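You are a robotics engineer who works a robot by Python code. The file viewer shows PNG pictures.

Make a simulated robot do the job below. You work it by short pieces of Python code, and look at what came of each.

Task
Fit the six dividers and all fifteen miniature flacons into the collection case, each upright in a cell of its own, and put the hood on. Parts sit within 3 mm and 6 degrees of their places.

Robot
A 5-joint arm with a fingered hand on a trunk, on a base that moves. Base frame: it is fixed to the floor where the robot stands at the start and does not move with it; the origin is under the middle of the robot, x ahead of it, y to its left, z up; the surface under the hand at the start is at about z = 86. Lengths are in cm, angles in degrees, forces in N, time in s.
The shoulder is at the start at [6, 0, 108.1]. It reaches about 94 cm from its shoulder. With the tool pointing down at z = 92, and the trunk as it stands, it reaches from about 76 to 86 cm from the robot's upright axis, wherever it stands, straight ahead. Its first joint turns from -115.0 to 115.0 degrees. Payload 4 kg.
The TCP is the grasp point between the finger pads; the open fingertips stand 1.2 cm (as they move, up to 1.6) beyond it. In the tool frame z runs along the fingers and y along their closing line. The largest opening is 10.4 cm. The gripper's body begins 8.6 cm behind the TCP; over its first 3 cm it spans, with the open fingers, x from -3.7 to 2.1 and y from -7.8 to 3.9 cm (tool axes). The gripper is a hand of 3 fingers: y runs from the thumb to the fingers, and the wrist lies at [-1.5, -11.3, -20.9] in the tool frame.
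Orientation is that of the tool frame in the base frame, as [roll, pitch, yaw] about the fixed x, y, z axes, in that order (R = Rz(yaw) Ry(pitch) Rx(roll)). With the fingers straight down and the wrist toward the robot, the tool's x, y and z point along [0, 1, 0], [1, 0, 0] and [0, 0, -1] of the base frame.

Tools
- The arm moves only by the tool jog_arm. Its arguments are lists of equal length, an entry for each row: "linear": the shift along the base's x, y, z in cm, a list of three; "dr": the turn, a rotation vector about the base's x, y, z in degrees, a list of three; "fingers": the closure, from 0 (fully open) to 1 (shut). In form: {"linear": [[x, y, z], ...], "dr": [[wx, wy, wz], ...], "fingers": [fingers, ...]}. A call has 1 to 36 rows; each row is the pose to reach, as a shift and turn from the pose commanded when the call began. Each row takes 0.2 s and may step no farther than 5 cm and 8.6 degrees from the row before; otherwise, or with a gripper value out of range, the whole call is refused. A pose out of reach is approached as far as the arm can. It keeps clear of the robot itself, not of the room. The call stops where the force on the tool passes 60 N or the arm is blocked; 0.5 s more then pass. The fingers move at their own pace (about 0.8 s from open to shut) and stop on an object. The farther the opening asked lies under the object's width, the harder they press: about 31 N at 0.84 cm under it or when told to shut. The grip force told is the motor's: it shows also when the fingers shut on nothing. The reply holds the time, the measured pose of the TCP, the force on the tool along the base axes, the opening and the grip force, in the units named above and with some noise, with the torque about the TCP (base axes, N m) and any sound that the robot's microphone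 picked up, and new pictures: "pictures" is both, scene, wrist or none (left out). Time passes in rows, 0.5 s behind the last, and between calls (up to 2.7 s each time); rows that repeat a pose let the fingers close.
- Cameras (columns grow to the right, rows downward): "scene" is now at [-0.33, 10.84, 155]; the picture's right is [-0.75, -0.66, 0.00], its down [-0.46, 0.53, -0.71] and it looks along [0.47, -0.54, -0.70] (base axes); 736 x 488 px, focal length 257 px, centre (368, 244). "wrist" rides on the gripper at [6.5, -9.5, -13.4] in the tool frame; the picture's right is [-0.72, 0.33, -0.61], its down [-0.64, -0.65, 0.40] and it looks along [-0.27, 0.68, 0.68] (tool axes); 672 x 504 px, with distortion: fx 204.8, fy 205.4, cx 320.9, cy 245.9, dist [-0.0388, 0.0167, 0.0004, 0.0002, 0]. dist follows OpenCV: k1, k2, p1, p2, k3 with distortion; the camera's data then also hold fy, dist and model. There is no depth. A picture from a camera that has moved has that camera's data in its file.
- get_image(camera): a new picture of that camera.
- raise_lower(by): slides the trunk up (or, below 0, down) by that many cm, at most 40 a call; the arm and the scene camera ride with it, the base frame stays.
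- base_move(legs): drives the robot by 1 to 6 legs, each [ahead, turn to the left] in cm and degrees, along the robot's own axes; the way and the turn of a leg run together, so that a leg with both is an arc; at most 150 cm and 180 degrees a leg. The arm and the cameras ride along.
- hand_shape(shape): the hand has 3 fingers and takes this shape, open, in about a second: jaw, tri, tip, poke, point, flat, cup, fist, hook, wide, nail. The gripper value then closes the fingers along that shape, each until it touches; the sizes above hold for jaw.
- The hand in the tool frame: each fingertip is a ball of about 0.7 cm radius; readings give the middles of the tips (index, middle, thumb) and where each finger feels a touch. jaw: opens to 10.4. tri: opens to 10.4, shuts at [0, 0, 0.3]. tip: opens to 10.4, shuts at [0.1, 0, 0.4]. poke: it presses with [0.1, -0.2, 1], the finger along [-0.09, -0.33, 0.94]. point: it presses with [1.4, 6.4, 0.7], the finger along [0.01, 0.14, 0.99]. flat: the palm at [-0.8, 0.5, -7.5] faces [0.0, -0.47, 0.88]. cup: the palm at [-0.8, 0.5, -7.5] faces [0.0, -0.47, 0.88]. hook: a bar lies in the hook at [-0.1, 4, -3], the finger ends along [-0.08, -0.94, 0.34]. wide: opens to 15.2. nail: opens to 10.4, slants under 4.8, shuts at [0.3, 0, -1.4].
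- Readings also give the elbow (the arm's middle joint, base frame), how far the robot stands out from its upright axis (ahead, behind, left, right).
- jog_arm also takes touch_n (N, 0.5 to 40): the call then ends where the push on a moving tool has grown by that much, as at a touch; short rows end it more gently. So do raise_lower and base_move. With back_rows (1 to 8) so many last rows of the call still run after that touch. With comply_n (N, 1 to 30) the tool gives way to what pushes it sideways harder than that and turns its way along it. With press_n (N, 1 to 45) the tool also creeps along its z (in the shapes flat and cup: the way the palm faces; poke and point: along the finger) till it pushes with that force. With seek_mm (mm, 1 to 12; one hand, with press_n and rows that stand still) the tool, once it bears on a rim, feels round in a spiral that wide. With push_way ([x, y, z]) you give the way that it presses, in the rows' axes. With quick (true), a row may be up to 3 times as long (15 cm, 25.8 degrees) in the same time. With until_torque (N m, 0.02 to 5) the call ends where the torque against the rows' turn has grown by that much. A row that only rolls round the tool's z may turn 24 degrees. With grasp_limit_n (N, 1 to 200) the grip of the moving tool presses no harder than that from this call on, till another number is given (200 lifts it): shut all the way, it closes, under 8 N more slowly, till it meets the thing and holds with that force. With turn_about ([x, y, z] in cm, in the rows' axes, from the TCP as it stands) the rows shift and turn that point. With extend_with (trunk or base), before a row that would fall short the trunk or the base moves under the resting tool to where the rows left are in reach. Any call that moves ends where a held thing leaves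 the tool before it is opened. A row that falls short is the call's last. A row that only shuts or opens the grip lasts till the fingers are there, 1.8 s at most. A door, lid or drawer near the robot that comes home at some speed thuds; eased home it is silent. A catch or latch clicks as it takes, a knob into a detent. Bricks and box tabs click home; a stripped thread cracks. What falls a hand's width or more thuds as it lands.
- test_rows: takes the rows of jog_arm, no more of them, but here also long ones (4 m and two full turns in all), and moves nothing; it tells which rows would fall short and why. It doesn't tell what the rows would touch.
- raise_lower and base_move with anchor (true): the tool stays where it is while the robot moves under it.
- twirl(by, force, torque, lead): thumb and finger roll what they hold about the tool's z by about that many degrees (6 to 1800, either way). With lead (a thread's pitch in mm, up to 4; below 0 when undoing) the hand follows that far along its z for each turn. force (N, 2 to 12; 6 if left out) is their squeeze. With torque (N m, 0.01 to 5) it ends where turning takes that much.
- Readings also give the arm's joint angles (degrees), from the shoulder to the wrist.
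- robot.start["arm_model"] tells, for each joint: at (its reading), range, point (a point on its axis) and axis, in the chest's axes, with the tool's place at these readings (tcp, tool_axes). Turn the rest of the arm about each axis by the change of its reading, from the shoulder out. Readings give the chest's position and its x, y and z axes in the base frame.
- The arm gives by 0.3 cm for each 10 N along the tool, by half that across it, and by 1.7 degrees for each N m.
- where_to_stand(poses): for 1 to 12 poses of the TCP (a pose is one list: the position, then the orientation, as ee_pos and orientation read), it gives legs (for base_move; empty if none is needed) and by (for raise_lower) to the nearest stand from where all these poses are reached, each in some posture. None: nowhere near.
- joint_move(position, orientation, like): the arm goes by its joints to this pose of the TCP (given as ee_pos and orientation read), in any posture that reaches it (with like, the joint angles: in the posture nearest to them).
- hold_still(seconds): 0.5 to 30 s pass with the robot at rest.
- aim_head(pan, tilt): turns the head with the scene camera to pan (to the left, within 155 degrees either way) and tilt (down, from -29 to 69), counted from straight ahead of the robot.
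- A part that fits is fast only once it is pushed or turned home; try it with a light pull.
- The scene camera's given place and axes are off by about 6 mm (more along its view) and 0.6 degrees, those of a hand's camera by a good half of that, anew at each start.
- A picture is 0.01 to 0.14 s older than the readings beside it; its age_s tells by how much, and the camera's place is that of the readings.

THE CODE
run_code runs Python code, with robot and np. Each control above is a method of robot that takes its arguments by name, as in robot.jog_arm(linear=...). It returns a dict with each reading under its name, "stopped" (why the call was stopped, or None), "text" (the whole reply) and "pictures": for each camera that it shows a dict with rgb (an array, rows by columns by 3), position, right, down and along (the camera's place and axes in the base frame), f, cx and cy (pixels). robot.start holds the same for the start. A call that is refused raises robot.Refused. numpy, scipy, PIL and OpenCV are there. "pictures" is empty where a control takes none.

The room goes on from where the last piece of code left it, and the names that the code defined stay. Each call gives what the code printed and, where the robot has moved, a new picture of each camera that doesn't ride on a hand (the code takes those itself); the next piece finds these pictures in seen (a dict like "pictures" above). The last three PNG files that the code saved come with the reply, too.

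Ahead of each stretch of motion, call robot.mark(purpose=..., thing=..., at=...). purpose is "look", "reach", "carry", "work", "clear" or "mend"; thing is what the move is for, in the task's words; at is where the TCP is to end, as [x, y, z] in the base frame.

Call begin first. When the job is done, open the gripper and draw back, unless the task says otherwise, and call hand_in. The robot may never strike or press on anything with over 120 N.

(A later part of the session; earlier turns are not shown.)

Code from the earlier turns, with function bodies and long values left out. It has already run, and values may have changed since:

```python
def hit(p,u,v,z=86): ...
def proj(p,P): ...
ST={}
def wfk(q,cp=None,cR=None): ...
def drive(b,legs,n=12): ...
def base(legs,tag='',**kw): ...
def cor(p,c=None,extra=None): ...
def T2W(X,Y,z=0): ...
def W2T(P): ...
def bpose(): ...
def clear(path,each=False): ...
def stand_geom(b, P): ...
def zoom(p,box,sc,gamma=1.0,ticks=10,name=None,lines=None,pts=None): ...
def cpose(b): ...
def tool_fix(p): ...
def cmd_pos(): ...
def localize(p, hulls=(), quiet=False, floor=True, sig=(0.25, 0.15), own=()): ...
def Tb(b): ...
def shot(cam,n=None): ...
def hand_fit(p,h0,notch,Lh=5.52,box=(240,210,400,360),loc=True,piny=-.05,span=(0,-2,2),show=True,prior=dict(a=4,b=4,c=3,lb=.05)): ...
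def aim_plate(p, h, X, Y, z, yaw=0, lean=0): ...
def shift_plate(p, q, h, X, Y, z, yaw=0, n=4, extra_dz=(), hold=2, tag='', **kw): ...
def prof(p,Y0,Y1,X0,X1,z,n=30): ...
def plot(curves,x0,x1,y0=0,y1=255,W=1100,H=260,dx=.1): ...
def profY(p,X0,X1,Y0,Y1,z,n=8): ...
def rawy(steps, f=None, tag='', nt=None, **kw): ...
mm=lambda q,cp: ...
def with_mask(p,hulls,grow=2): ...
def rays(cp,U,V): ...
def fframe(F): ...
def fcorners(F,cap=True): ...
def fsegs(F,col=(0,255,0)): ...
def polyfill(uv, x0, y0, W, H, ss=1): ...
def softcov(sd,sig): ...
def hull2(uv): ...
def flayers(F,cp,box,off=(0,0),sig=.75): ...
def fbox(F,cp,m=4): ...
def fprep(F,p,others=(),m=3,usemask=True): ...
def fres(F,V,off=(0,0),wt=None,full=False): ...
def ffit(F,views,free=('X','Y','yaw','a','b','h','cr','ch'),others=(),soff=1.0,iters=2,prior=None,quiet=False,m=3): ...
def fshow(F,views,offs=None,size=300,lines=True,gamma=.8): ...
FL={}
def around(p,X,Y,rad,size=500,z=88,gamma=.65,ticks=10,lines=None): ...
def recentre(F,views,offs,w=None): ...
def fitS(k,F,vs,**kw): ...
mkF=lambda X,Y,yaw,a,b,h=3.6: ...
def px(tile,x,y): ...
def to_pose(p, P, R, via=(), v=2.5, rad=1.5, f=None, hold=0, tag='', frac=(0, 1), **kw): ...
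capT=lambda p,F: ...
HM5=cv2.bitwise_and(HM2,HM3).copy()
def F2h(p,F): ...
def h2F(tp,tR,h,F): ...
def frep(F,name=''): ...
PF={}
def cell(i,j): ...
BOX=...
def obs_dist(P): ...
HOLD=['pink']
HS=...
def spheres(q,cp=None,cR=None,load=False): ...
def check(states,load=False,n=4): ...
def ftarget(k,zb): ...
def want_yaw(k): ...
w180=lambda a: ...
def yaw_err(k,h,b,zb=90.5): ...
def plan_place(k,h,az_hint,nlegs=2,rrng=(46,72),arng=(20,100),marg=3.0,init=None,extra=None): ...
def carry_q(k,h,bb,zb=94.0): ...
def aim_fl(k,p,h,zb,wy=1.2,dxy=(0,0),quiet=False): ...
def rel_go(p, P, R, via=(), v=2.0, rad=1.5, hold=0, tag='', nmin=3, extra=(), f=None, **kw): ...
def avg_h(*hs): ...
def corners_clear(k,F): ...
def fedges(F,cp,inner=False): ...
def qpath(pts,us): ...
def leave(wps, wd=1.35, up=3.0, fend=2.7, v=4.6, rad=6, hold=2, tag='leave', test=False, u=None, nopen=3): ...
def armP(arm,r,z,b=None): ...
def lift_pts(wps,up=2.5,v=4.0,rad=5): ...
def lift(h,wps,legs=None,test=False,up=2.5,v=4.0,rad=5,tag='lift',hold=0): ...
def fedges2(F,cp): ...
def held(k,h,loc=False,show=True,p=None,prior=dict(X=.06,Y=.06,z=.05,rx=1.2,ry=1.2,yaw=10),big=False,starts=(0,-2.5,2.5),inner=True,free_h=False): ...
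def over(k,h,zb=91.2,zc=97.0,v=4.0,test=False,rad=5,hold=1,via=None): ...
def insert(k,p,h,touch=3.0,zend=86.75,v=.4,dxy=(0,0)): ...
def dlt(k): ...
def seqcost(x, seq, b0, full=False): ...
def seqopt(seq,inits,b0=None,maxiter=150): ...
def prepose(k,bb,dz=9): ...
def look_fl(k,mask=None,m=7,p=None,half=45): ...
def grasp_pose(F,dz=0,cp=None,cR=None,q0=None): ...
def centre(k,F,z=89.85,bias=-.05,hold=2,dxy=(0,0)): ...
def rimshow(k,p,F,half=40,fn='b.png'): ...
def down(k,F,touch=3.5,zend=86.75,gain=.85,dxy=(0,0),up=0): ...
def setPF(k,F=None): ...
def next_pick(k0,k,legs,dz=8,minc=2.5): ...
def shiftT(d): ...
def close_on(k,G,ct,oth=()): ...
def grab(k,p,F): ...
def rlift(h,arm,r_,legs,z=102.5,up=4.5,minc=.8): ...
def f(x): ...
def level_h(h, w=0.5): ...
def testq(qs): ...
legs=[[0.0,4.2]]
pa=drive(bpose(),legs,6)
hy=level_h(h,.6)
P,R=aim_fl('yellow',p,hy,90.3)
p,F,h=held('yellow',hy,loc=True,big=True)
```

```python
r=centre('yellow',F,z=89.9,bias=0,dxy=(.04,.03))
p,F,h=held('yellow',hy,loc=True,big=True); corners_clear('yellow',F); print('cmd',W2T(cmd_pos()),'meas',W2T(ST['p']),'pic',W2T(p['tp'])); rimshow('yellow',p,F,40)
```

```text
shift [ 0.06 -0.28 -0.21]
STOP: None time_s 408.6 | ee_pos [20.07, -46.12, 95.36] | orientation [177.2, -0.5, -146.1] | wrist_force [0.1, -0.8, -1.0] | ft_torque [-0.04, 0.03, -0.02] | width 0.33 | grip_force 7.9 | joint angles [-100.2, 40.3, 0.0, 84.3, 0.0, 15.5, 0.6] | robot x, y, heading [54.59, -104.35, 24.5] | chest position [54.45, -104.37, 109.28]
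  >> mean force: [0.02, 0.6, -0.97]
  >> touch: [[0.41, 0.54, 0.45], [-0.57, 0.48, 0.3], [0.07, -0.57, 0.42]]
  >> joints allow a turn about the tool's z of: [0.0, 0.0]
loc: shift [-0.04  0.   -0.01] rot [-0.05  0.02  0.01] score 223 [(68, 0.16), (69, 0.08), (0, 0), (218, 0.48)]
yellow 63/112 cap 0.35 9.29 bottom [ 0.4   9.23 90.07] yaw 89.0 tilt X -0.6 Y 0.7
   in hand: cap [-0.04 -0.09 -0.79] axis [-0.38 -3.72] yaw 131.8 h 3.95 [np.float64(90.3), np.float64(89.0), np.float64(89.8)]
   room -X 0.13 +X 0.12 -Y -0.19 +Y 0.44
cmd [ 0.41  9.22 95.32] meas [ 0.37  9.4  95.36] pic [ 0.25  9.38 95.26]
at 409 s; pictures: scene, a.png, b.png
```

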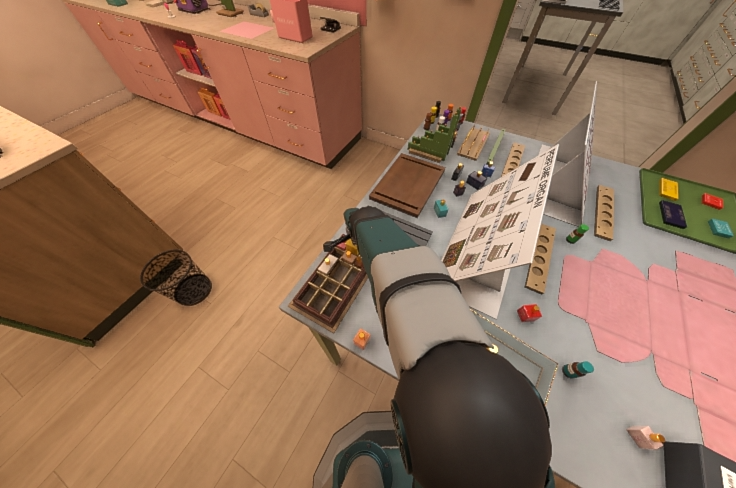

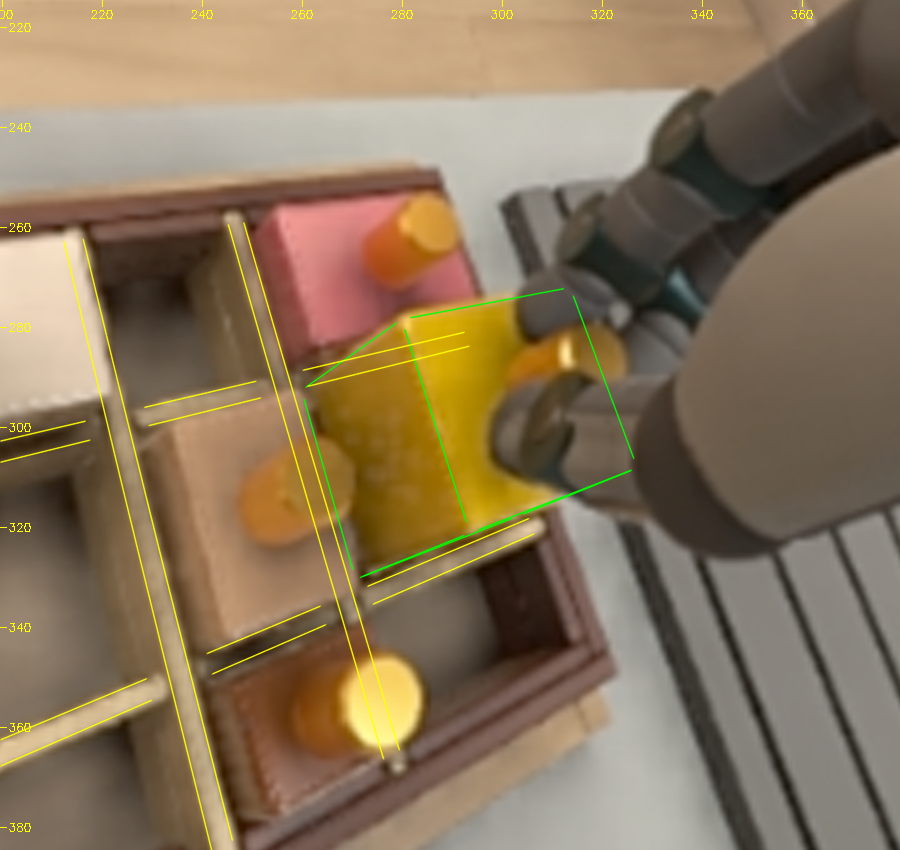

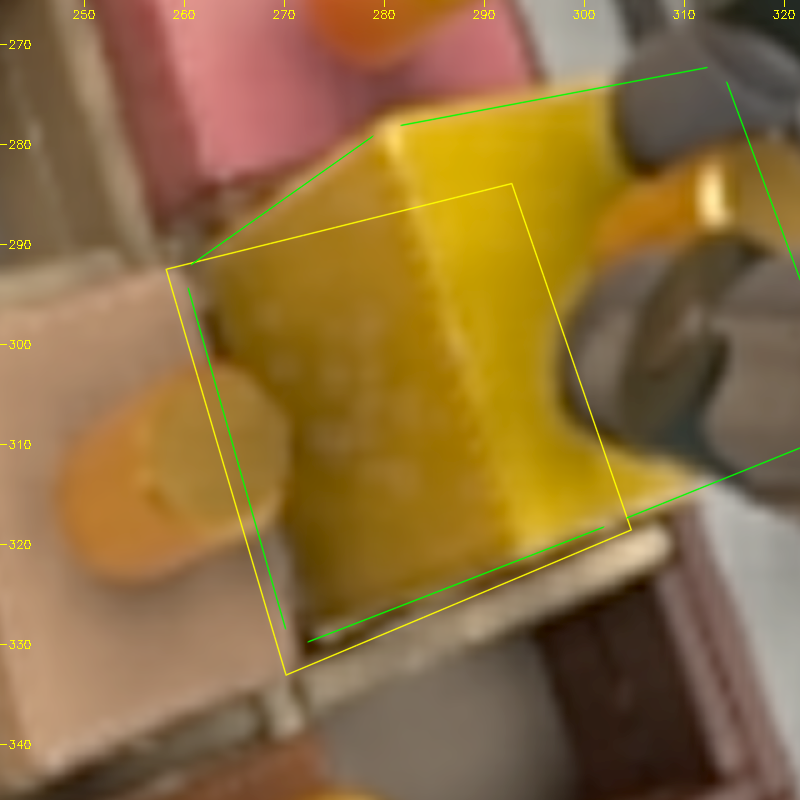

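```python
F=h2F(*tool_fix(p),hy,FL['yellow']); frep(F,'yellow'); corners_clear('yellow',F); rimshow('yellow',p,F,40)
```

```text
yellow cap 0.35 9.40 bottom [ 0.36  9.45 90.03] yaw 90.1 tilt X -0.2 Y -0.5
   room -X 0.12 +X 0.19 -Y 0.06 +Y 0.26
at 409 s; pictures: b.png
```

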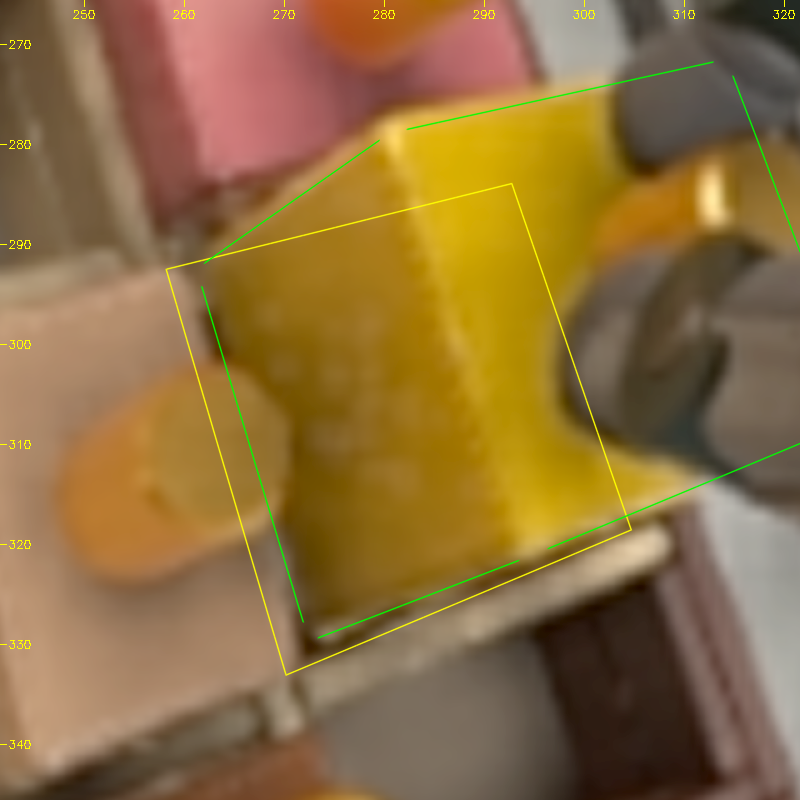

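```python
r=down('yellow',F,gain=1.0,dxy=(.05,-.07))
p2,F2,h2=held('yellow',hy,loc=True,big=True); corners_clear('yellow',F2)
```

```text
STOP: None time_s 411.0 | ee_pos [20.12, -46.18, 92.2] | orientation [177.1, -0.3, -146.2] | wrist_force [1.4, 0.6, 2.3] | ft_torque [-0.03, 0.01, 0.06] | width 0.32 | grip_force 8.0 | joint angles [-100.1, 43.0, 0.0, 85.2, 0.0, 11.8, 0.5] | robot x, y, heading [54.59, -104.35, 24.5] | chest position [54.47, -104.38, 109.29]
  >> touch: [[0.4, 0.56, 0.37], [-0.7, 0.34, 0.26], [0.13, -0.66, 0.25]]
  >> joints allow a turn about the tool's z of: [0.0, 0.0]
   shift 0.08 0.04 went -3.16 of -3.28
loc: shift [-0.17  0.07  0.02] rot [ 0.04 -0.01 -0.05] score 161 [(27, 0.14), (64, 0.07), (0, 0), (176, 0.47)]
yellow 43/95 cap 0.42 9.38 bottom [ 0.58  9.3  86.95] yaw 90.9 tilt X -1.8 Y 1.0
   in hand: cap [-0.04  0.01 -0.79] axis [-0.94 -4.81] yaw 129.8 h 3.95 [np.float64(89.8), np.float64(90.9), np.float64(90.0)]
   room -X 0.31 +X -0.05 -Y -0.12 +Y 0.38
at 411 s; pictures: scene, a.png
```

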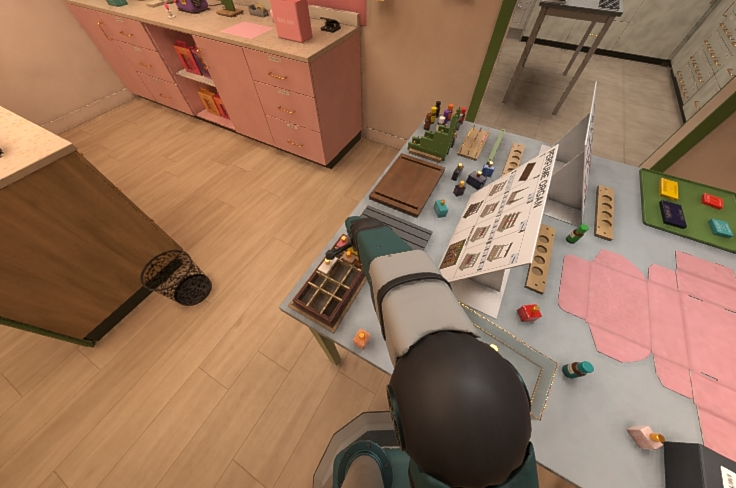

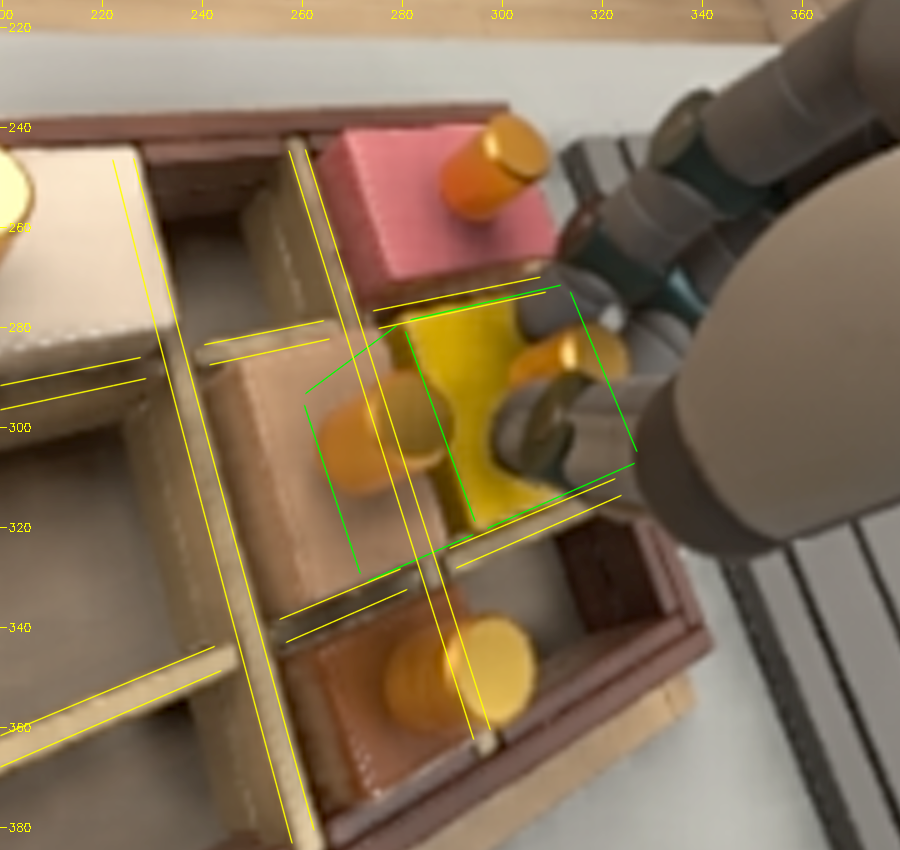

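```python
setPF('yellow')
P,R,q,e=grasp_pose(FL['red'],6.5); print(W2T(P),q,stand_geom(bpose(),P),check([(q,None)]),check([(grasp_pose(FL['red'],0)[2],None)]))
wps=[T2W(22,-2,100.5),T2W(50.5,-1,100.5),P]
leave(wps,rad=9,test=True); print(HS)
```

```text
[49.96 14.76 97.88] [-54.05  20.6  112.33   7.78   0.  ] (np.float64(78.20265309399298), np.float64(56.14810344791647), np.float64(54.0493592276116)) [('sheetfoot', 2.4), ('sheetA', 3.1), ('red', 5.1), ('hood', 7.3)] [('red', -1.4), ('sheetfoot', -0.1), ('hood', 3.7), ('sheetA', 5.4)]
rows 25 [('sheetfoot', 2.4), ('sheetA', 3.1), ('knob', 4.4), ('hood', 5.0)]
[((-0.25, 0, -1.2), 2.3), ((-0.25, 2, -2.5), 2.2), ((0, -2, -2.5), 1.8), ((-0.2, 0, -5.5), 4.2), ((-0.6, -2, -10), 4.8), ((-1, -6.5, -15), 4.5), ((-1.5, -11.3, -20.9), 5.5), ((6.5, -9.5, -13.8), 2.6), ((3, -9.5, -16), 2.2)]
at 411 s; pictures: scene
```

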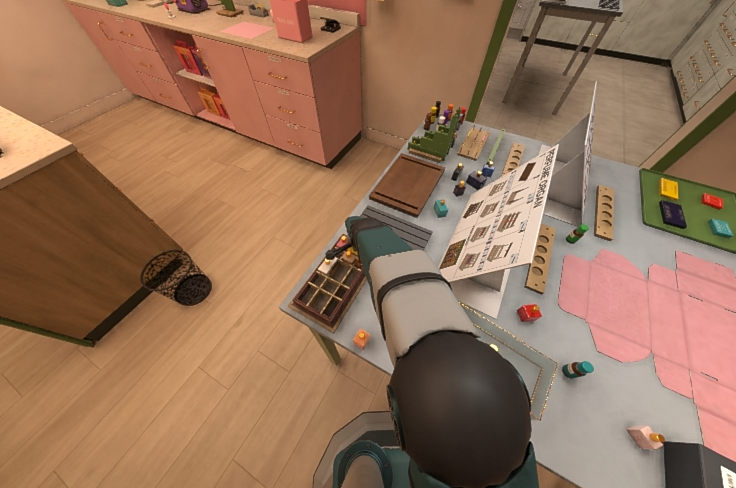

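```python
ps=shot('scene'); c=cor(ps)
Ls=[(T2W(24.5,10.2,86.5),T2W(39.4,10.2,112.6)),(T2W(39.4,10.2,112.6),T2W(39.4,52,112.6)),(T2W(24.5,10.2,86.5),T2W(24.5,52,86.5))]
Ls+=[(T2W(46,12,86),T2W(46,51,86),(255,0,0)),(T2W(33,12,86),T2W(46,12,86),(255,0,0))]
zoom(c,(430,130,600,340),4,.8,20,'a.png',lines=Ls)
```

```text
at 411 s; pictures: a.png
```

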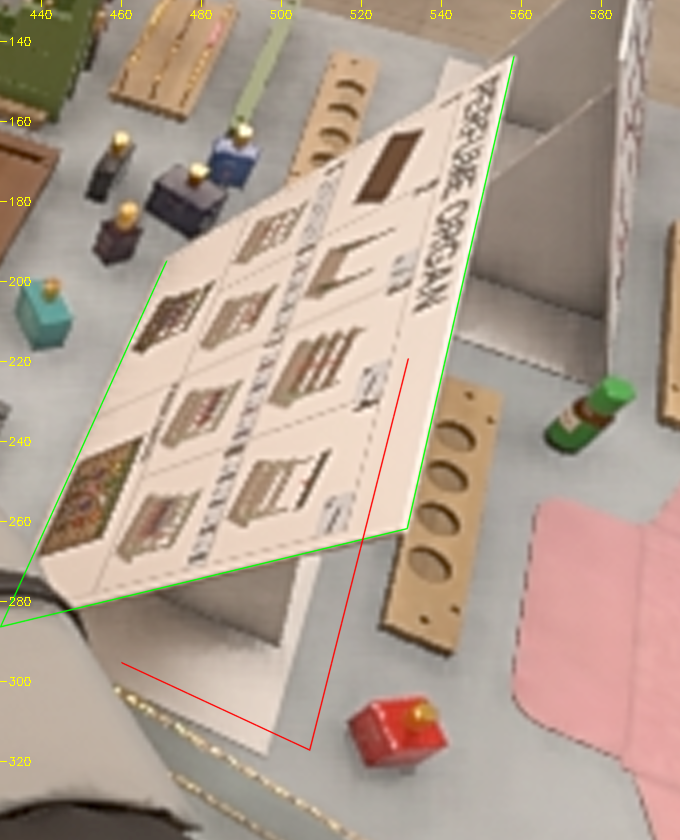

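```python
print(W2T(hit(c,499.5,291,86.3)),W2T(hit(c,496,318,86.3)))
BOX['sheetfoot']=(33,43,18,45,105)
P,R,q,e=grasp_pose(FL['red'],6.0); wps=[T2W(22,-2,100.5),T2W(51,-1,100.5),P]
robot.mark(purpose='reach',thing='red flacon',at=grasp_pose(FL['red'],0)[0].round(1).tolist())
r=leave(wps,rad=9,hold=2); HOLD[0]=None
ps=shot('scene'); c=cor(ps); u,v=np.ravel(proj(c,T2W(0,0,89)[None]))[:2].astype(int); zoom(c,(u-55,v-55,u+55,v+55),7,.9,20,'c.png')
p,F=look_fl('red')
```

```text
[42.43 18.49 86.3 ] [43.41 10.15 86.3 ]
rows 26 [('sheetA', 3.2), ('sheetfoot', 3.7), ('knob', 4.4), ('red', 4.6)]
STOP: None time_s 417.0 | ee_pos [69.98, -46.7, 97.44] | orientation [178.0, -0.1, 168.0] | wrist_force [0.7, -0.9, 0.6] | ft_torque [-0.04, -0.02, 0.01] | width 2.3 | grip_force 0.1 | joint angles [-54.0, 21.1, 0.0, 112.2, 0.0, 7.7, 0.2] | robot x, y, heading [54.59, -104.35, 24.5] | chest position [54.46, -104.37, 109.28]
  >> mean force: [-0.11, -0.04, -0.2]
  >> joints allow a turn about the tool's z of: [0.0, 0.0]
X=50.46(0.01) Y=15.02(0.01) yaw=34.66(0.14) h=3.71(0.02) ch=2.03(0.02) rms [13.3] offs [[0.0, 0.0]]
X=50.31(0.01) Y=14.83(0.01) yaw=33.55(0.16) a=3.30(0.01) b=3.22(0.01) h=4.21(0.03) ch=1.90(0.02) rms [11.9] offs [[0.0, 0.0]]
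   moved from the estimate by [ 0.33  0.17 -1.38] dims 3.7 3.31
at 417 s; pictures: scene, c.png, a.png, b.png
```

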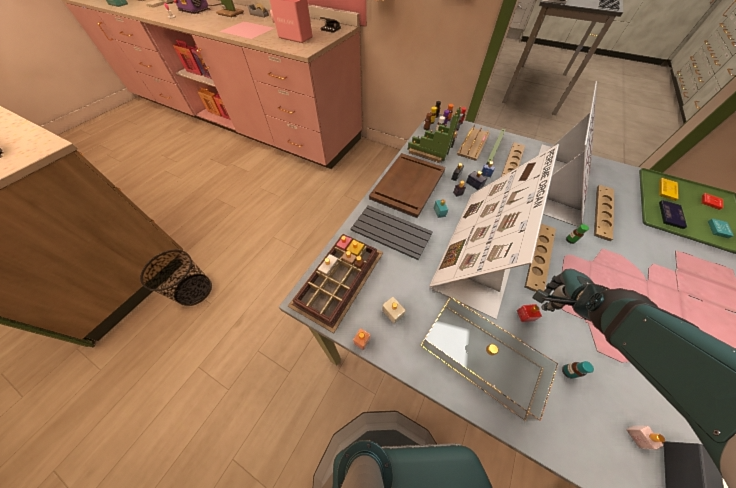

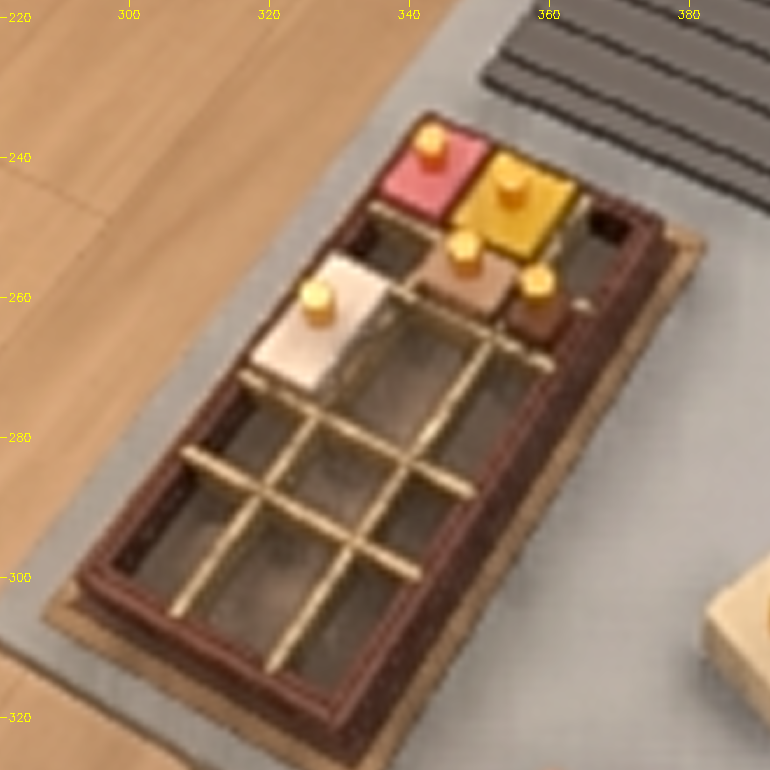

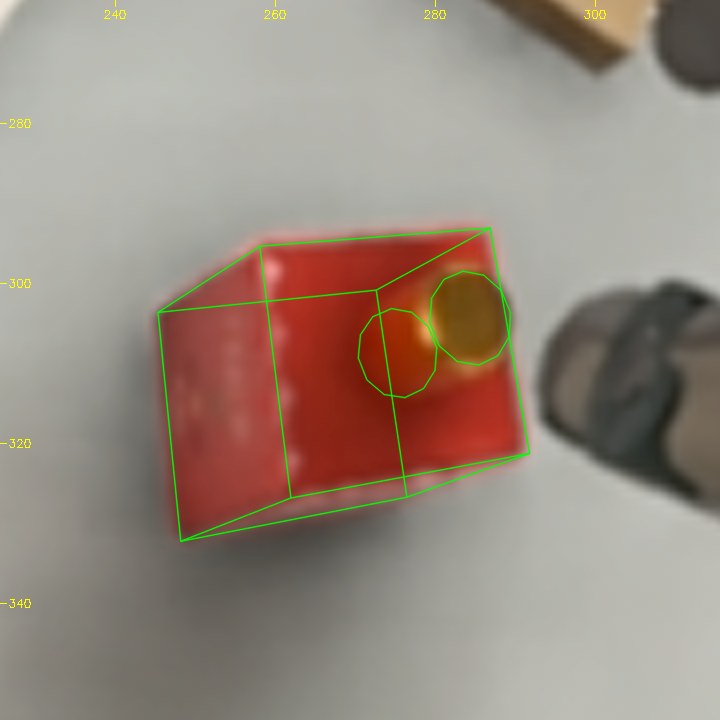

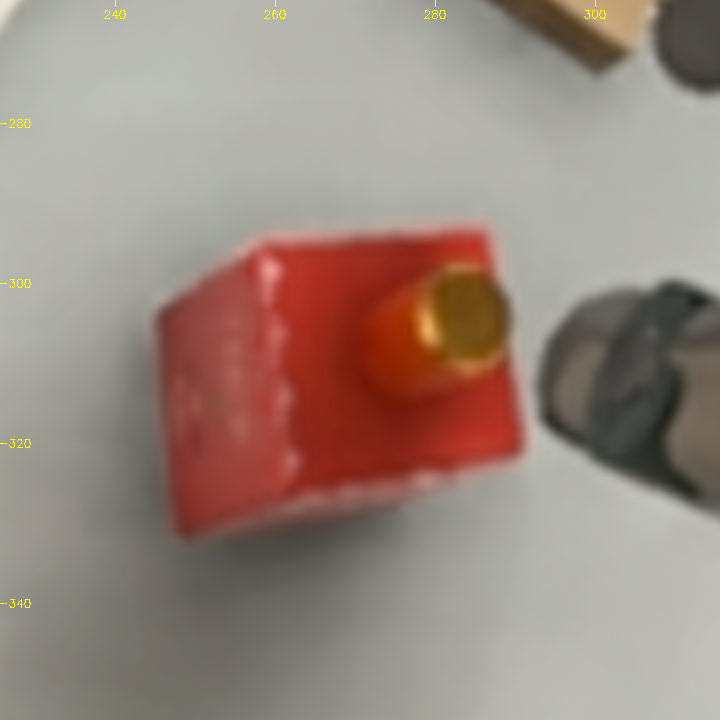

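```python
F=dict(F,h=3.85,ch=2.0,X=F['X']-.05,Y=F['Y']-.04)
hr=grab('red',p,F)
```

```text
STOP: None time_s 418.5 | ee_pos [70.07, -46.76, 91.23] | orientation [177.9, 0.0, 167.9] | wrist_force [0.4, 0.9, -0.4] | ft_torque [0.01, -0.04, 0.0] | width 2.3 | grip_force 0.0 | joint angles [-53.8, 28.0, 0.0, 114.0, 0.0, -1.0, 0.1] | robot x, y, heading [54.59, -104.35, 24.5] | chest position [54.46, -104.37, 109.28]
  >> mean force: [-0.29, 0.47, -0.03]
  >> joints allow a turn about the tool's z of: [0.0, 0.0]
X=50.47(0.01) Y=14.93(0.01) yaw=33.57(0.26) rms [9.3] offs [[0.0, 0.0]]
cap top in tool [-0.18  0.29 -0.59]
STOP: None time_s 420.0 | ee_pos [70.18, -46.51, 91.38] | orientation [177.9, 0.0, 167.9] | wrist_force [-0.3, 0.0, 0.8] | ft_torque [0.0, 0.01, 0.0] | width 0.72 | grip_force 5.4 | joint angles [-53.8, 28.3, 0.0, 113.6, 0.0, -0.8, 0.1] | robot x, y, heading [54.59, -104.35, 24.5] | chest position [54.46, -104.37, 109.28]
  >> mean force: [0.08, 0.45, 0.28]
  >> touch: [[0.46, 0.71, 0.45], [-0.6, 0.36, 0.36], [-0.04, -0.63, 0.27]]
  >> joints allow a turn about the tool's z of: [0.0, 0.0]
[[0.61, 1.04, 0.42], [-1.11, 0.74, 0.45], [-0.07, -1.19, 0.24]]
X=50.46(0.01) Y=14.97(0.01) yaw=35.28(0.20) rms [10.4] offs [[0.0, 0.0]]
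cap top in tool [-0.17  0.09 -0.61]
at 420 s; pictures: scene, b.png, a.png
```

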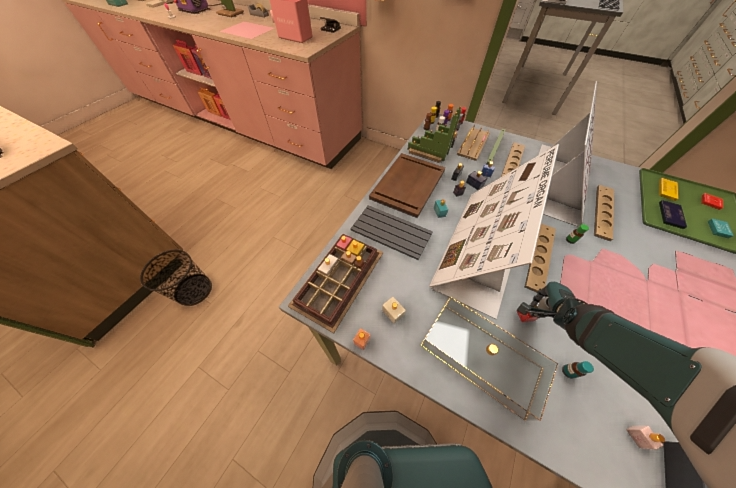

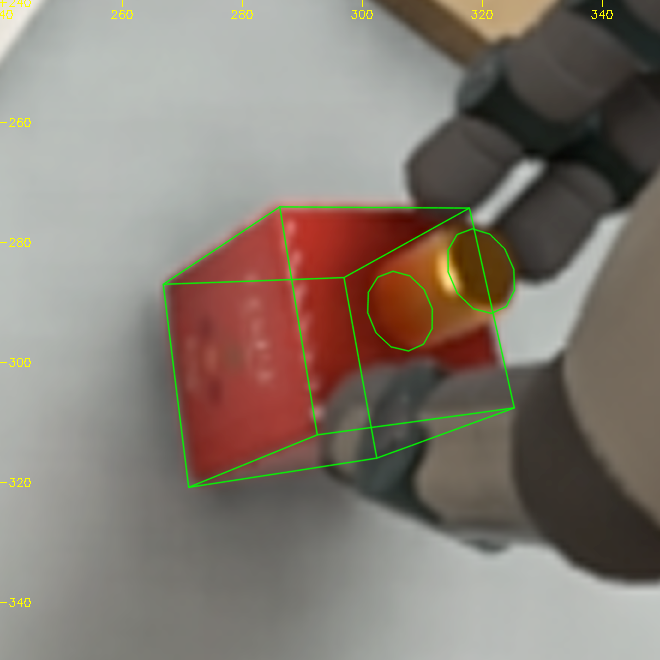

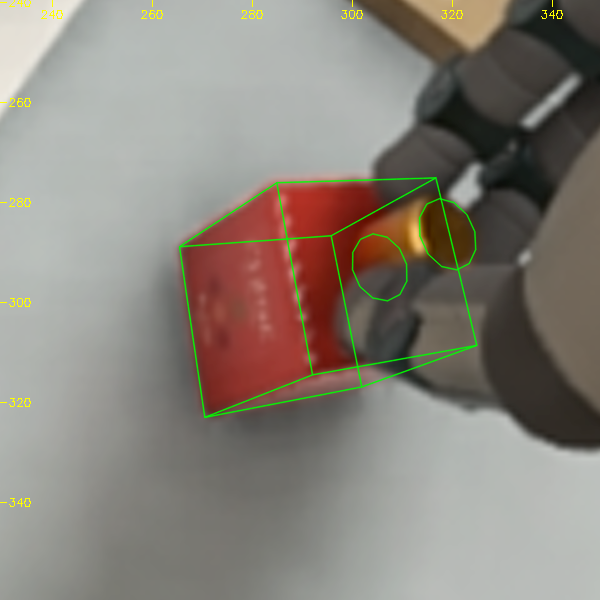

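```python
robot.mark(purpose='carry',thing='red flacon',at=(ftarget('red',86.9)+[0,0,5.3]).round(1).tolist())
def exc(pa):
    a,rr,aa=stand_geom(pa[-1],T2W(18.7,-1.55,0)); return .3*max(0,rr-73)**2
legs,bb=plan_place('red',hr,50,1,rrng=(46,70),arng=(20,98),marg=4.0,extra=exc); print(stand_geom(bb,T2W(18.7,-1.55,0)))
for arm,r_ in [(54,46),(48,48),(42,50)]:
    lift(hr,[armP(arm,r_,103)],legs,up=6,test=True)
```

```text
legs [[-86.91, -58.76]] end [-41.7 -46.7 -27.8] az 49.3 r 58.2 arm 77.1 yaw err 0.01 ik 0.00 {'legR': 10.6, 'table': 9.1}
  arm as it is: [('hood', -7.3), ('knob', -2.4), ('orange', 4.9), ('sheetfoot', 6.2)] ends at [ 13.5 -23.4  91.3]
(np.float64(33.02119066250287), np.float64(73.00764262186345), np.float64(67.62555227542629))
rows 9 [('sheetA', 3.3), ('hood', 3.4), ('sheetfoot', 3.8), ('knob', 4.6)] end [ 49.1   4.7 103. ] [-54.    0.7 128.7  11.6  -0. ]
  drive [('knob', 2.6), ('hood', 4.4), ('sheetA', 8.5), ('orange', 10.7)] ends [  4.2 -27.8 103. ]
rows 9 [('sheetA', 3.3), ('hood', 3.4), ('sheetfoot', 3.8), ('tealb', 5.8)] end [ 54.3   6.1 103. ] [-48.    3.8 125.1  12.1  -0. ]
  drive [('knob', 4.0), ('hood', 4.4), ('tealb', 6.8), ('sheetA', 11.7)] ends [  8.1 -31.5 103. ]
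rows 10 [('sheetA', 3.3), ('hood', 3.4), ('sheetfoot', 3.8), ('tealb', 4.0)] end [ 59.8   6.9 103. ] [-42.    6.8 121.4  12.8  -0. ]
  drive [('hood', 4.4), ('tealb', 4.6), ('knob', 8.0), ('sheetA', 14.7)] ends [ 11.7 -35.7 103. ]
at 420 s; pictures: none, as the robot has not moved
```

```python
r=lift(hr,[armP(48,48,103)],legs,up=6,hold=2)
p,F,h=held('red',hr,prior=dict(X=.1,Y=.1,z=.05,rx=1.,ry=1.,yaw=10),starts=(0,-4,4),free_h=True); print(r['fingertips'])
legs,bb=plan_place('red',level_h(h,.5),50,1,rrng=(46,70),arng=(20,98),marg=4.0,extra=exc)
```

```text
rows 9 [('sheetA', 3.3), ('hood', 3.4), ('sheetfoot', 3.8), ('tealb', 5.8)] end [ 54.3   6.1 103. ] [-48.    3.8 125.1  12.1  -0. ]
  drive [('knob', 4.0), ('hood', 4.4), ('tealb', 6.8), ('sheetA', 11.7)] ends [  8.1 -31.5 103. ]
STOP: None time_s 422.3 | ee_pos [73.3, -55.96, 103.13] | orientation [177.9, 0.1, 162.1] | wrist_force [-0.1, -0.5, -1.0] | ft_torque [-0.01, -0.01, 0.02] | width 0.69 | grip_force 8.2 | joint angles [-47.9, 3.5, 0.0, 125.4, 0.0, 11.9, 0.0] | robot x, y, heading [54.59, -104.35, 24.5] | chest position [54.46, -104.37, 109.28]
  >> mean force: [0.44, 0.02, -1.39]
  >> touch: [[0.34, 0.65, 0.39], [-0.6, 0.41, 0.35], [0.0, -0.56, 0.32]]
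  >> joints allow a turn about the tool's z of: [0.0, 0.0]
red 82/101 cap 54.49 6.03 bottom [54.68  5.96 97.76] yaw 31.5 tilt X -2.2 Y 0.9
   in hand: cap [-0.02  0.05 -0.73] axis [-2.37 -2.7 ] yaw 137.5 h 3.91 [np.float64(31.5), np.float64(31.5), np.float64(31.5)]
[[0.61, 1.04, 0.42], [-0.98, 0.68, 0.35], [-0.03, -1.15, 0.25]]
legs [[-87.19, -59.21]] end [-41.9 -46.3 -28.2] az 49.0 r 58.2 arm 77.2 yaw err 0.01 ik 0.00 {'legR': 10.5, 'table': 9.1}
  arm as it is: [('knob', 4.4), ('hood', 4.5), ('tealb', 7.7), ('sheetA', 12.1)] ends at [  8.  -31.7 103.1]
at 422 s; pictures: scene, a.png
```

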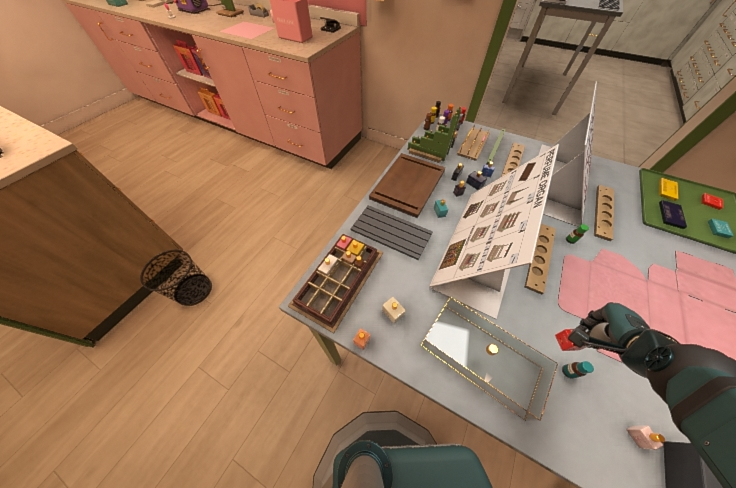

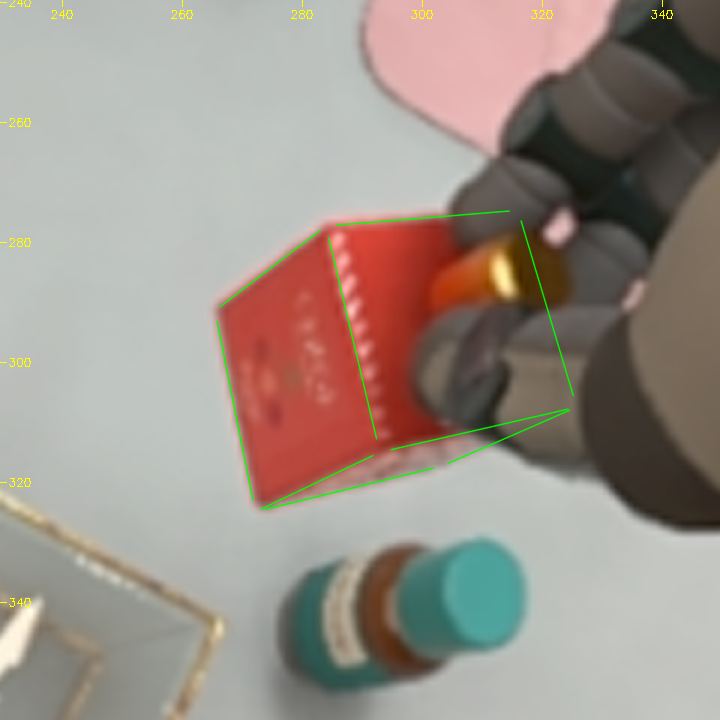

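```python
FL['red']['h']=3.9; hr=h
r=base(legs,'to case red'); print(Tb(bpose()))
p,F,h=held('red',hr,starts=(0,-3,3),prior=dict(X=.06,Y=.06,z=.05,rx=.8,ry=.8,yaw=10)); print(yaw_err('red',h,bpose()),yaw_err('red',level_h(h,.6),bpose()),W2T(ST['p']))
over('red',level_h(h,.5),zb=90.3,test=True)
```

```text
STOP: None time_s 427.4 | ee_pos [22.1, -87.85, 102.97] | orientation [177.7, 0.1, 103.3] | wrist_force [-0.3, -0.1, -1.5] | ft_torque [-0.01, -0.04, 0.03] | width 0.62 | grip_force 7.5 | joint angles [-47.9, 3.5, 0.0, 125.4, 0.0, 11.9, -0.1] | robot x, y, heading [-29.08, -96.68, -34.7] | chest position [-29.08, -96.77, 109.24]
  >> touch: [[0.43, 0.72, 0.32], [-0.53, 0.44, 0.44], [0.01, -0.59, 0.26]]
  >> cut short: leg 1
[-42.43 -46.72 -27.86]
red 71/102 cap 7.26 -31.71 bottom [  7.31 -31.78  97.94] yaw -23.8 tilt X -0.6 Y 0.8
   in hand: cap [-0.02  0.   -0.76] axis [-0.91 -1.96] yaw 133.8 h 3.90 [np.float64(-22.7), np.float64(-23.8), np.float64(-21.9)]
(np.float64(3.8003371860172024), array([-76.64,  26.44, 107.33,   7.26,   1.45]), np.float64(8.02842098157212e-15)) (np.float64(4.56044272667549), array([-76.72,  26.39, 107.47,   6.98,   0.58]), np.float64(1.5926859649606785e-14)) [  7.33 -31.8  102.97]
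rows 14 [('orange', 9.8), ('cream', 11.7), ('hood', 23.0), ('sheetA', 24.7)]
[[  7.1 -30.9 102.9]
 [  6.7 -29.2 102.9]
 [  6.  -26.6 102.8]
 [  5.1 -23.1 102.7]
 [  4.1 -19.2 102.6]
 [  3.2 -15.3 102.5]
 [  2.2 -11.5 102.4]
 [  1.4  -8.2 102.2]
 [  0.7  -5.7 101.2]
 [  0.4  -4.5  99.3]
 [  0.4  -4.3  97.5]
 [  0.4  -4.3  96.3]
 [  0.4  -4.3  95.6]
 [  0.4  -4.3  95.4]]
at 427 s; pictures: scene, a.png
```

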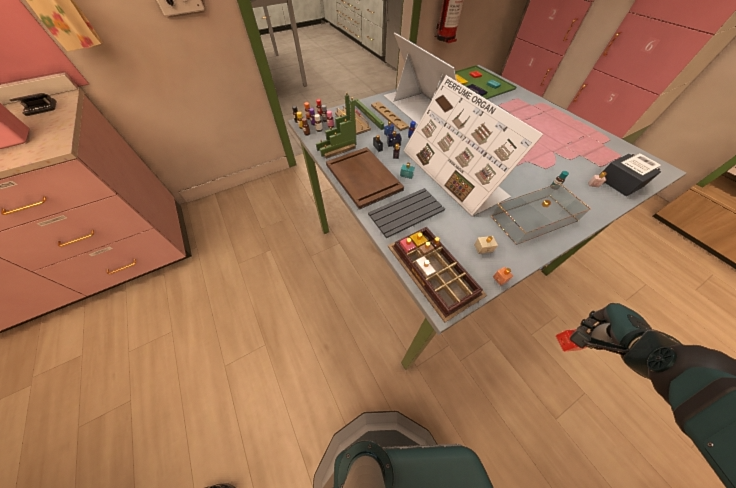

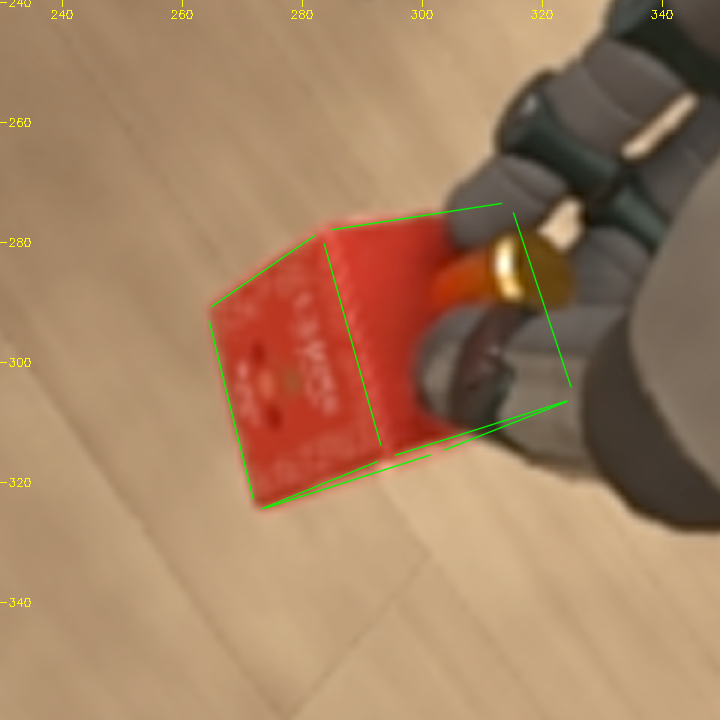

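```python
print(r['text'][-900:])
hr=level_h(h,.3)
P,R=aim_fl('red',p,hr,90.3,wy=1.0)
legs,bb=plan_place('red',hr,46,1,rrng=(46,70),arng=(20,98),marg=4.0,extra=exc)
```

```text
time_s: 427.4
ee_pos: [22.1, -87.85, 102.97]
orientation: [177.7, 0.1, 103.3]
wrist_force: [-0.3, -0.1, -1.5]
ft_torque: [-0.01, -0.04, 0.03]
width: 0.62
grip_force: 7.5
shape: jaw
fingertips: [[0.61, 1.04, 0.42], [-1.19, 0.68, 0.36], [-0.03, -1.15, 0.25]]
touch: [[0.43, 0.72, 0.32], [-0.53, 0.44, 0.44], [0.01, -0.59, 0.26]]
joint angles: [-47.9, 3.5, 0.0, 125.4, 0.0, 11.9, -0.1]
elbow: [-18.55, -98.95, 142.5]
trunk travel left (down, up): [-60.5, 38.5]
robot x, y, heading: [-29.08, -96.68, -34.7]
stands out: [41.7, 28.6, 40.6, 32.6]
chest position: [-29.08, -96.77, 109.24]
chest axes: [[0.8224, -0.5689, -0.0002], [0.5689, 0.8224, -0.0002], [0.0002, 0.0001, 1.0]]
head pan, tilt: [87.9, 55.0]
cut short: leg 1
aim [ 0.48 -4.39 95.44] [-76.4  26.6 107.6   6.8   4.2] left: yaw 1.4 tilt [ 1.5 -1.3]
legs [[-3.28, 27.64]] end [-45.6 -45.9  -0.2] az 44.7 r 57.7 arm 44.9 yaw err 0.01 ik 0.00 {}
  arm as it is: [('case', 4.7), ('orange', 13.5), ('cream', 20.9), ('hood', 26.5)] ends at [ -8.4  -9.5 103.1]
at 427 s; pictures: none, as the robot has not moved
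```

```python
pa=drive(bpose(),legs,10); print(clear(pa,True),stand_geom(pa[-1],T2W(18.7,-1.55,0)))
legs=[[-3.0,22.0]]; pa=drive(bpose(),legs,10); print(yaw_err('red',hr,pa[-1])[0],stand_geom(pa[-1],T2W(18.7,-1.55,0)),W2T(wfk(ST['q'],*cpose(pa[-1]))[0]))
r=base(legs,'trim red'); print(Tb(bpose()))
p,F,h=held('red',hr,starts=(0,-3,3),prior=dict(X=.06,Y=.06,z=.05,rx=.8,ry=.8,yaw=10),show=False); hr=level_h(h,.3); er=yaw_err('red',hr,bpose()); print(er)
if abs(er[0])<3.5:
    r=over('red',hr,zb=90.3,hold=3)
    p,F,h=held('red',hr,loc=True,big=True); corners_clear('red',F); print('cmd',W2T(cmd_pos()),'meas',W2T(ST['p']),'pic',W2T(p['tp'])); rimshow('red',p,F,35)
```

```text
{'legR': 16.5, 'legL': 110.6, 'legRR': 121.8, 'basket': 24.2, 'foot': 43.0, 'cab': 137.5, 'tier': 31.8, 'table': 20.4} (np.float64(29.317528147563774), np.float64(73.26960908723295), np.float64(36.35130171108875))
0.5586715812443259 (np.float64(29.763811747557718), np.float64(73.37070901536444), np.float64(42.4375853110827)) [ -4.75 -13.29 103.06]
STOP: None time_s 429.2 | ee_pos [12.16, -67.75, 103.05] | orientation [177.8, 0.1, 125.4] | wrist_force [0.6, 0.2, -1.1] | ft_torque [0.0, -0.01, 0.02] | width 0.62 | grip_force 8.2 | joint angles [-47.9, 3.4, 0.0, 125.4, 0.0, 11.9, -0.1] | robot x, y, heading [-31.7, -95.58, -12.3] | chest position [-31.82, -95.66, 109.28]
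  >> touch: [[0.31, 0.64, 0.31], [-0.67, 0.36, 0.42], [0.02, -0.6, 0.28]]
[-45.28 -45.95  -5.64]
red 63/104 cap -4.93 -13.20 bottom [ -5.06 -13.25  97.98] yaw -1.9 tilt X 1.6 Y 0.6
   in hand: cap [-0.11  0.09 -0.88] axis [ 0.7 -3.8] yaw 134.3 h 3.90 [np.float64(1.5), np.float64(-1.9), np.float64(0.4)]
(np.float64(1.7149725933889783), array([-51.03,  25.21, 110.23,   4.2 ,  -0.76]), np.float64(2.995326866950534e-14))
rows 9 [('orange', 11.0), ('cream', 11.6), ('hood', 24.2), ('sheetA', 24.7)]
STOP: None time_s 431.6 | ee_pos [18.41, -59.89, 95.35] | orientation [176.5, 0.4, 128.9] | wrist_force [-0.1, 0.2, -1.3] | ft_torque [0.0, -0.03, 0.0] | width 0.55 | grip_force 7.8 | joint angles [-50.9, 25.3, 0.0, 110.5, 0.0, 3.8, -0.6] | robot x, y, heading [-31.7, -95.58, -12.3] | chest position [-31.81, -95.66, 109.28]
  >> mean force: [0.21, 0.04, -0.62]
  >> touch: [[0.44, 0.6, 0.36], [-0.58, 0.32, 0.34], [0.02, -0.65, 0.26]]
  >> joints allow a turn about the tool's z of: [0.0, 0.0]
loc: shift [-0.15  0.05 -0.11] rot [ 0.04 -0.02 -0.  ] score 162 [(72, 0.24), (61, 0.08), (0, 0), (73, 0.21)]
red 74/107 cap 0.40 -4.35 bottom [ 0.37 -4.33 90.24] yaw 0.0 tilt X 0.4 Y -0.3
   in hand: cap [-0.14  0.06 -0.9 ] axis [ 0.92 -3.5 ] yaw 135.8 h 3.90 [np.float64(0.0), np.float64(-0.2), np.float64(0.2)]
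   room -X 0.13 +X 0.19 -Y 0.17 +Y 0.15
cmd [ 0.32 -4.28 95.35] meas [ 0.36 -4.47 95.35] pic [ 0.45 -4.32 95.33]
at 432 s; pictures: scene, a.png, b.png
```

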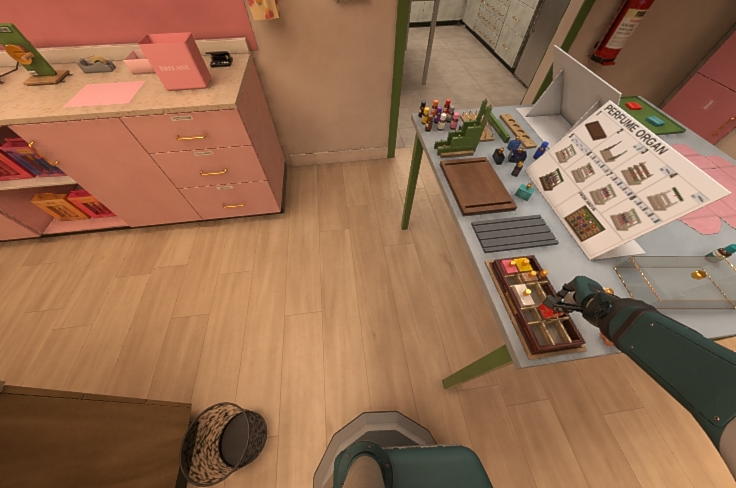

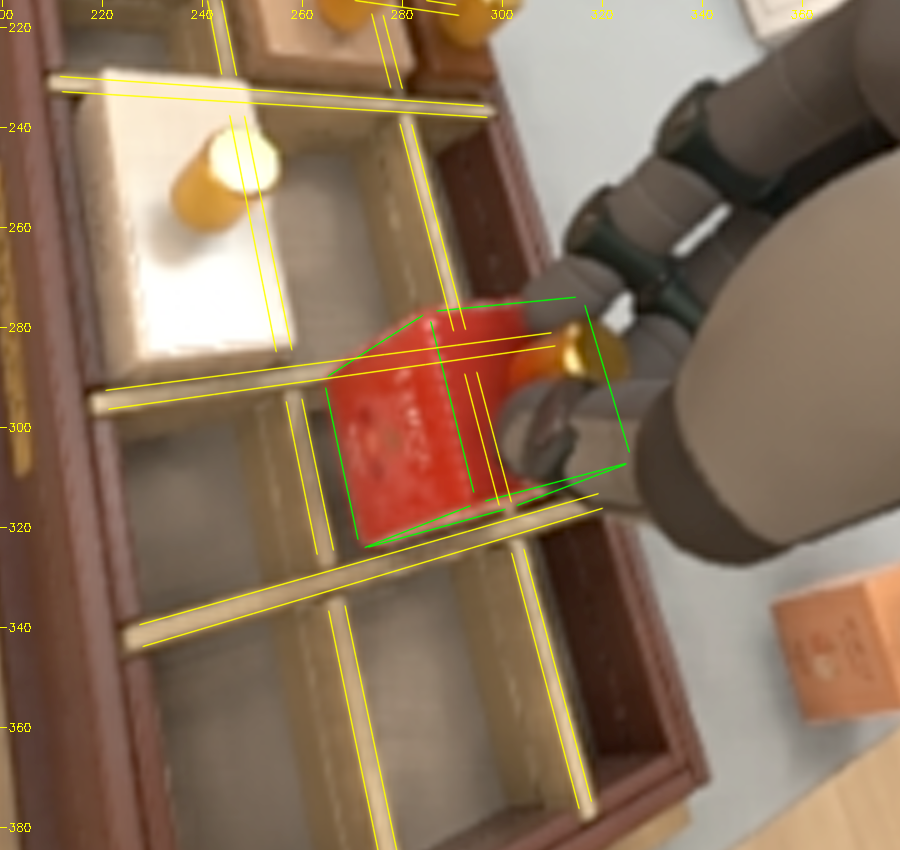

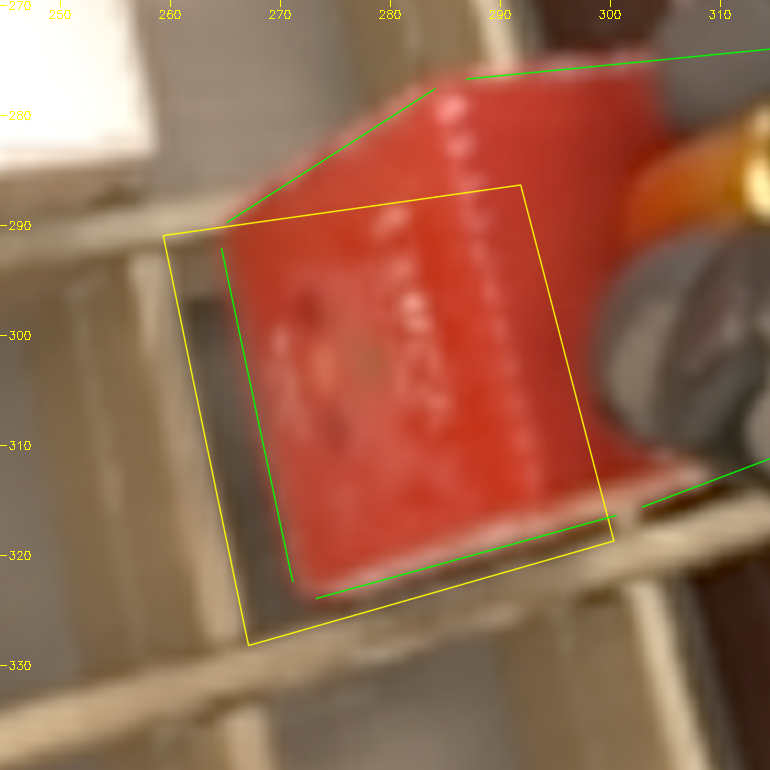

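```python
hr=h
r=down('red',F,gain=1.0,dxy=(-.03,-.04))
p2=shot('wrist'); p2['mask']=HM5; p2['extra']=np.zeros(6)
def seat(k,h):
    p=shot('wrist'); p['mask']=HM5; p['extra']=np.zeros(6); F=h2F(p['tp'],p['tR'],h,FL[k])
    localize(p,[fcorners(F)]+[P for G in PF.values() for P in (fcorners(G)[:8],fcorners(G)[8:])],floor=False)
    F=h2F(*tool_fix(p),h,FL[k]); frep(F,k); corners_clear(k,F); rimshow(k,p,F,40); return p,F
p2,F2=seat('red',hr)
```

```text
STOP: stopped in row 9: the force on the tool changed by as much as was asked; the commanded pose now lies on the row's line, as far along as the tool got time_s 434.3 | ee_pos [18.4, -59.58, 92.0] | orientation [176.5, 0.4, 128.9] | wrist_force [0.0, -1.2, 0.8] | ft_torque [0.0, 0.0, 0.02] | width 0.55 | grip_force 8.1 | joint angles [-51.0, 28.9, 0.0, 111.1, 0.0, -0.4, -0.6] | robot x, y, heading [-31.7, -95.58, -12.3] | chest position [-31.82, -95.68, 109.28]
  >> touch: [[0.37, 0.62, 0.32], [-0.73, 0.42, 0.33], [-0.03, -0.57, 0.41]]
  >> joints allow a turn about the tool's z of: [0.0, 0.0]
  >> stopped in row 9: the force on the tool changed by as much as was asked; the commanded pose now lies on the row's line, as far along as the tool got
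   shift -0.00 -0.04 went -3.35 of -3.49
loc: shift [-0.19 -0.02 -0.11] rot [-0.02 -0.04  0.02] score 147 [(65, 0.21), (57, 0.07), (0, 0), (67, 0.26)]
red cap 0.38 -4.30 bottom [ 0.36 -4.28 87.01] yaw 0.0 tilt X 0.3 Y -0.3
   room -X 0.12 +X 0.20 -Y 0.22 +Y 0.10
at 434 s; pictures: scene, b.png
```

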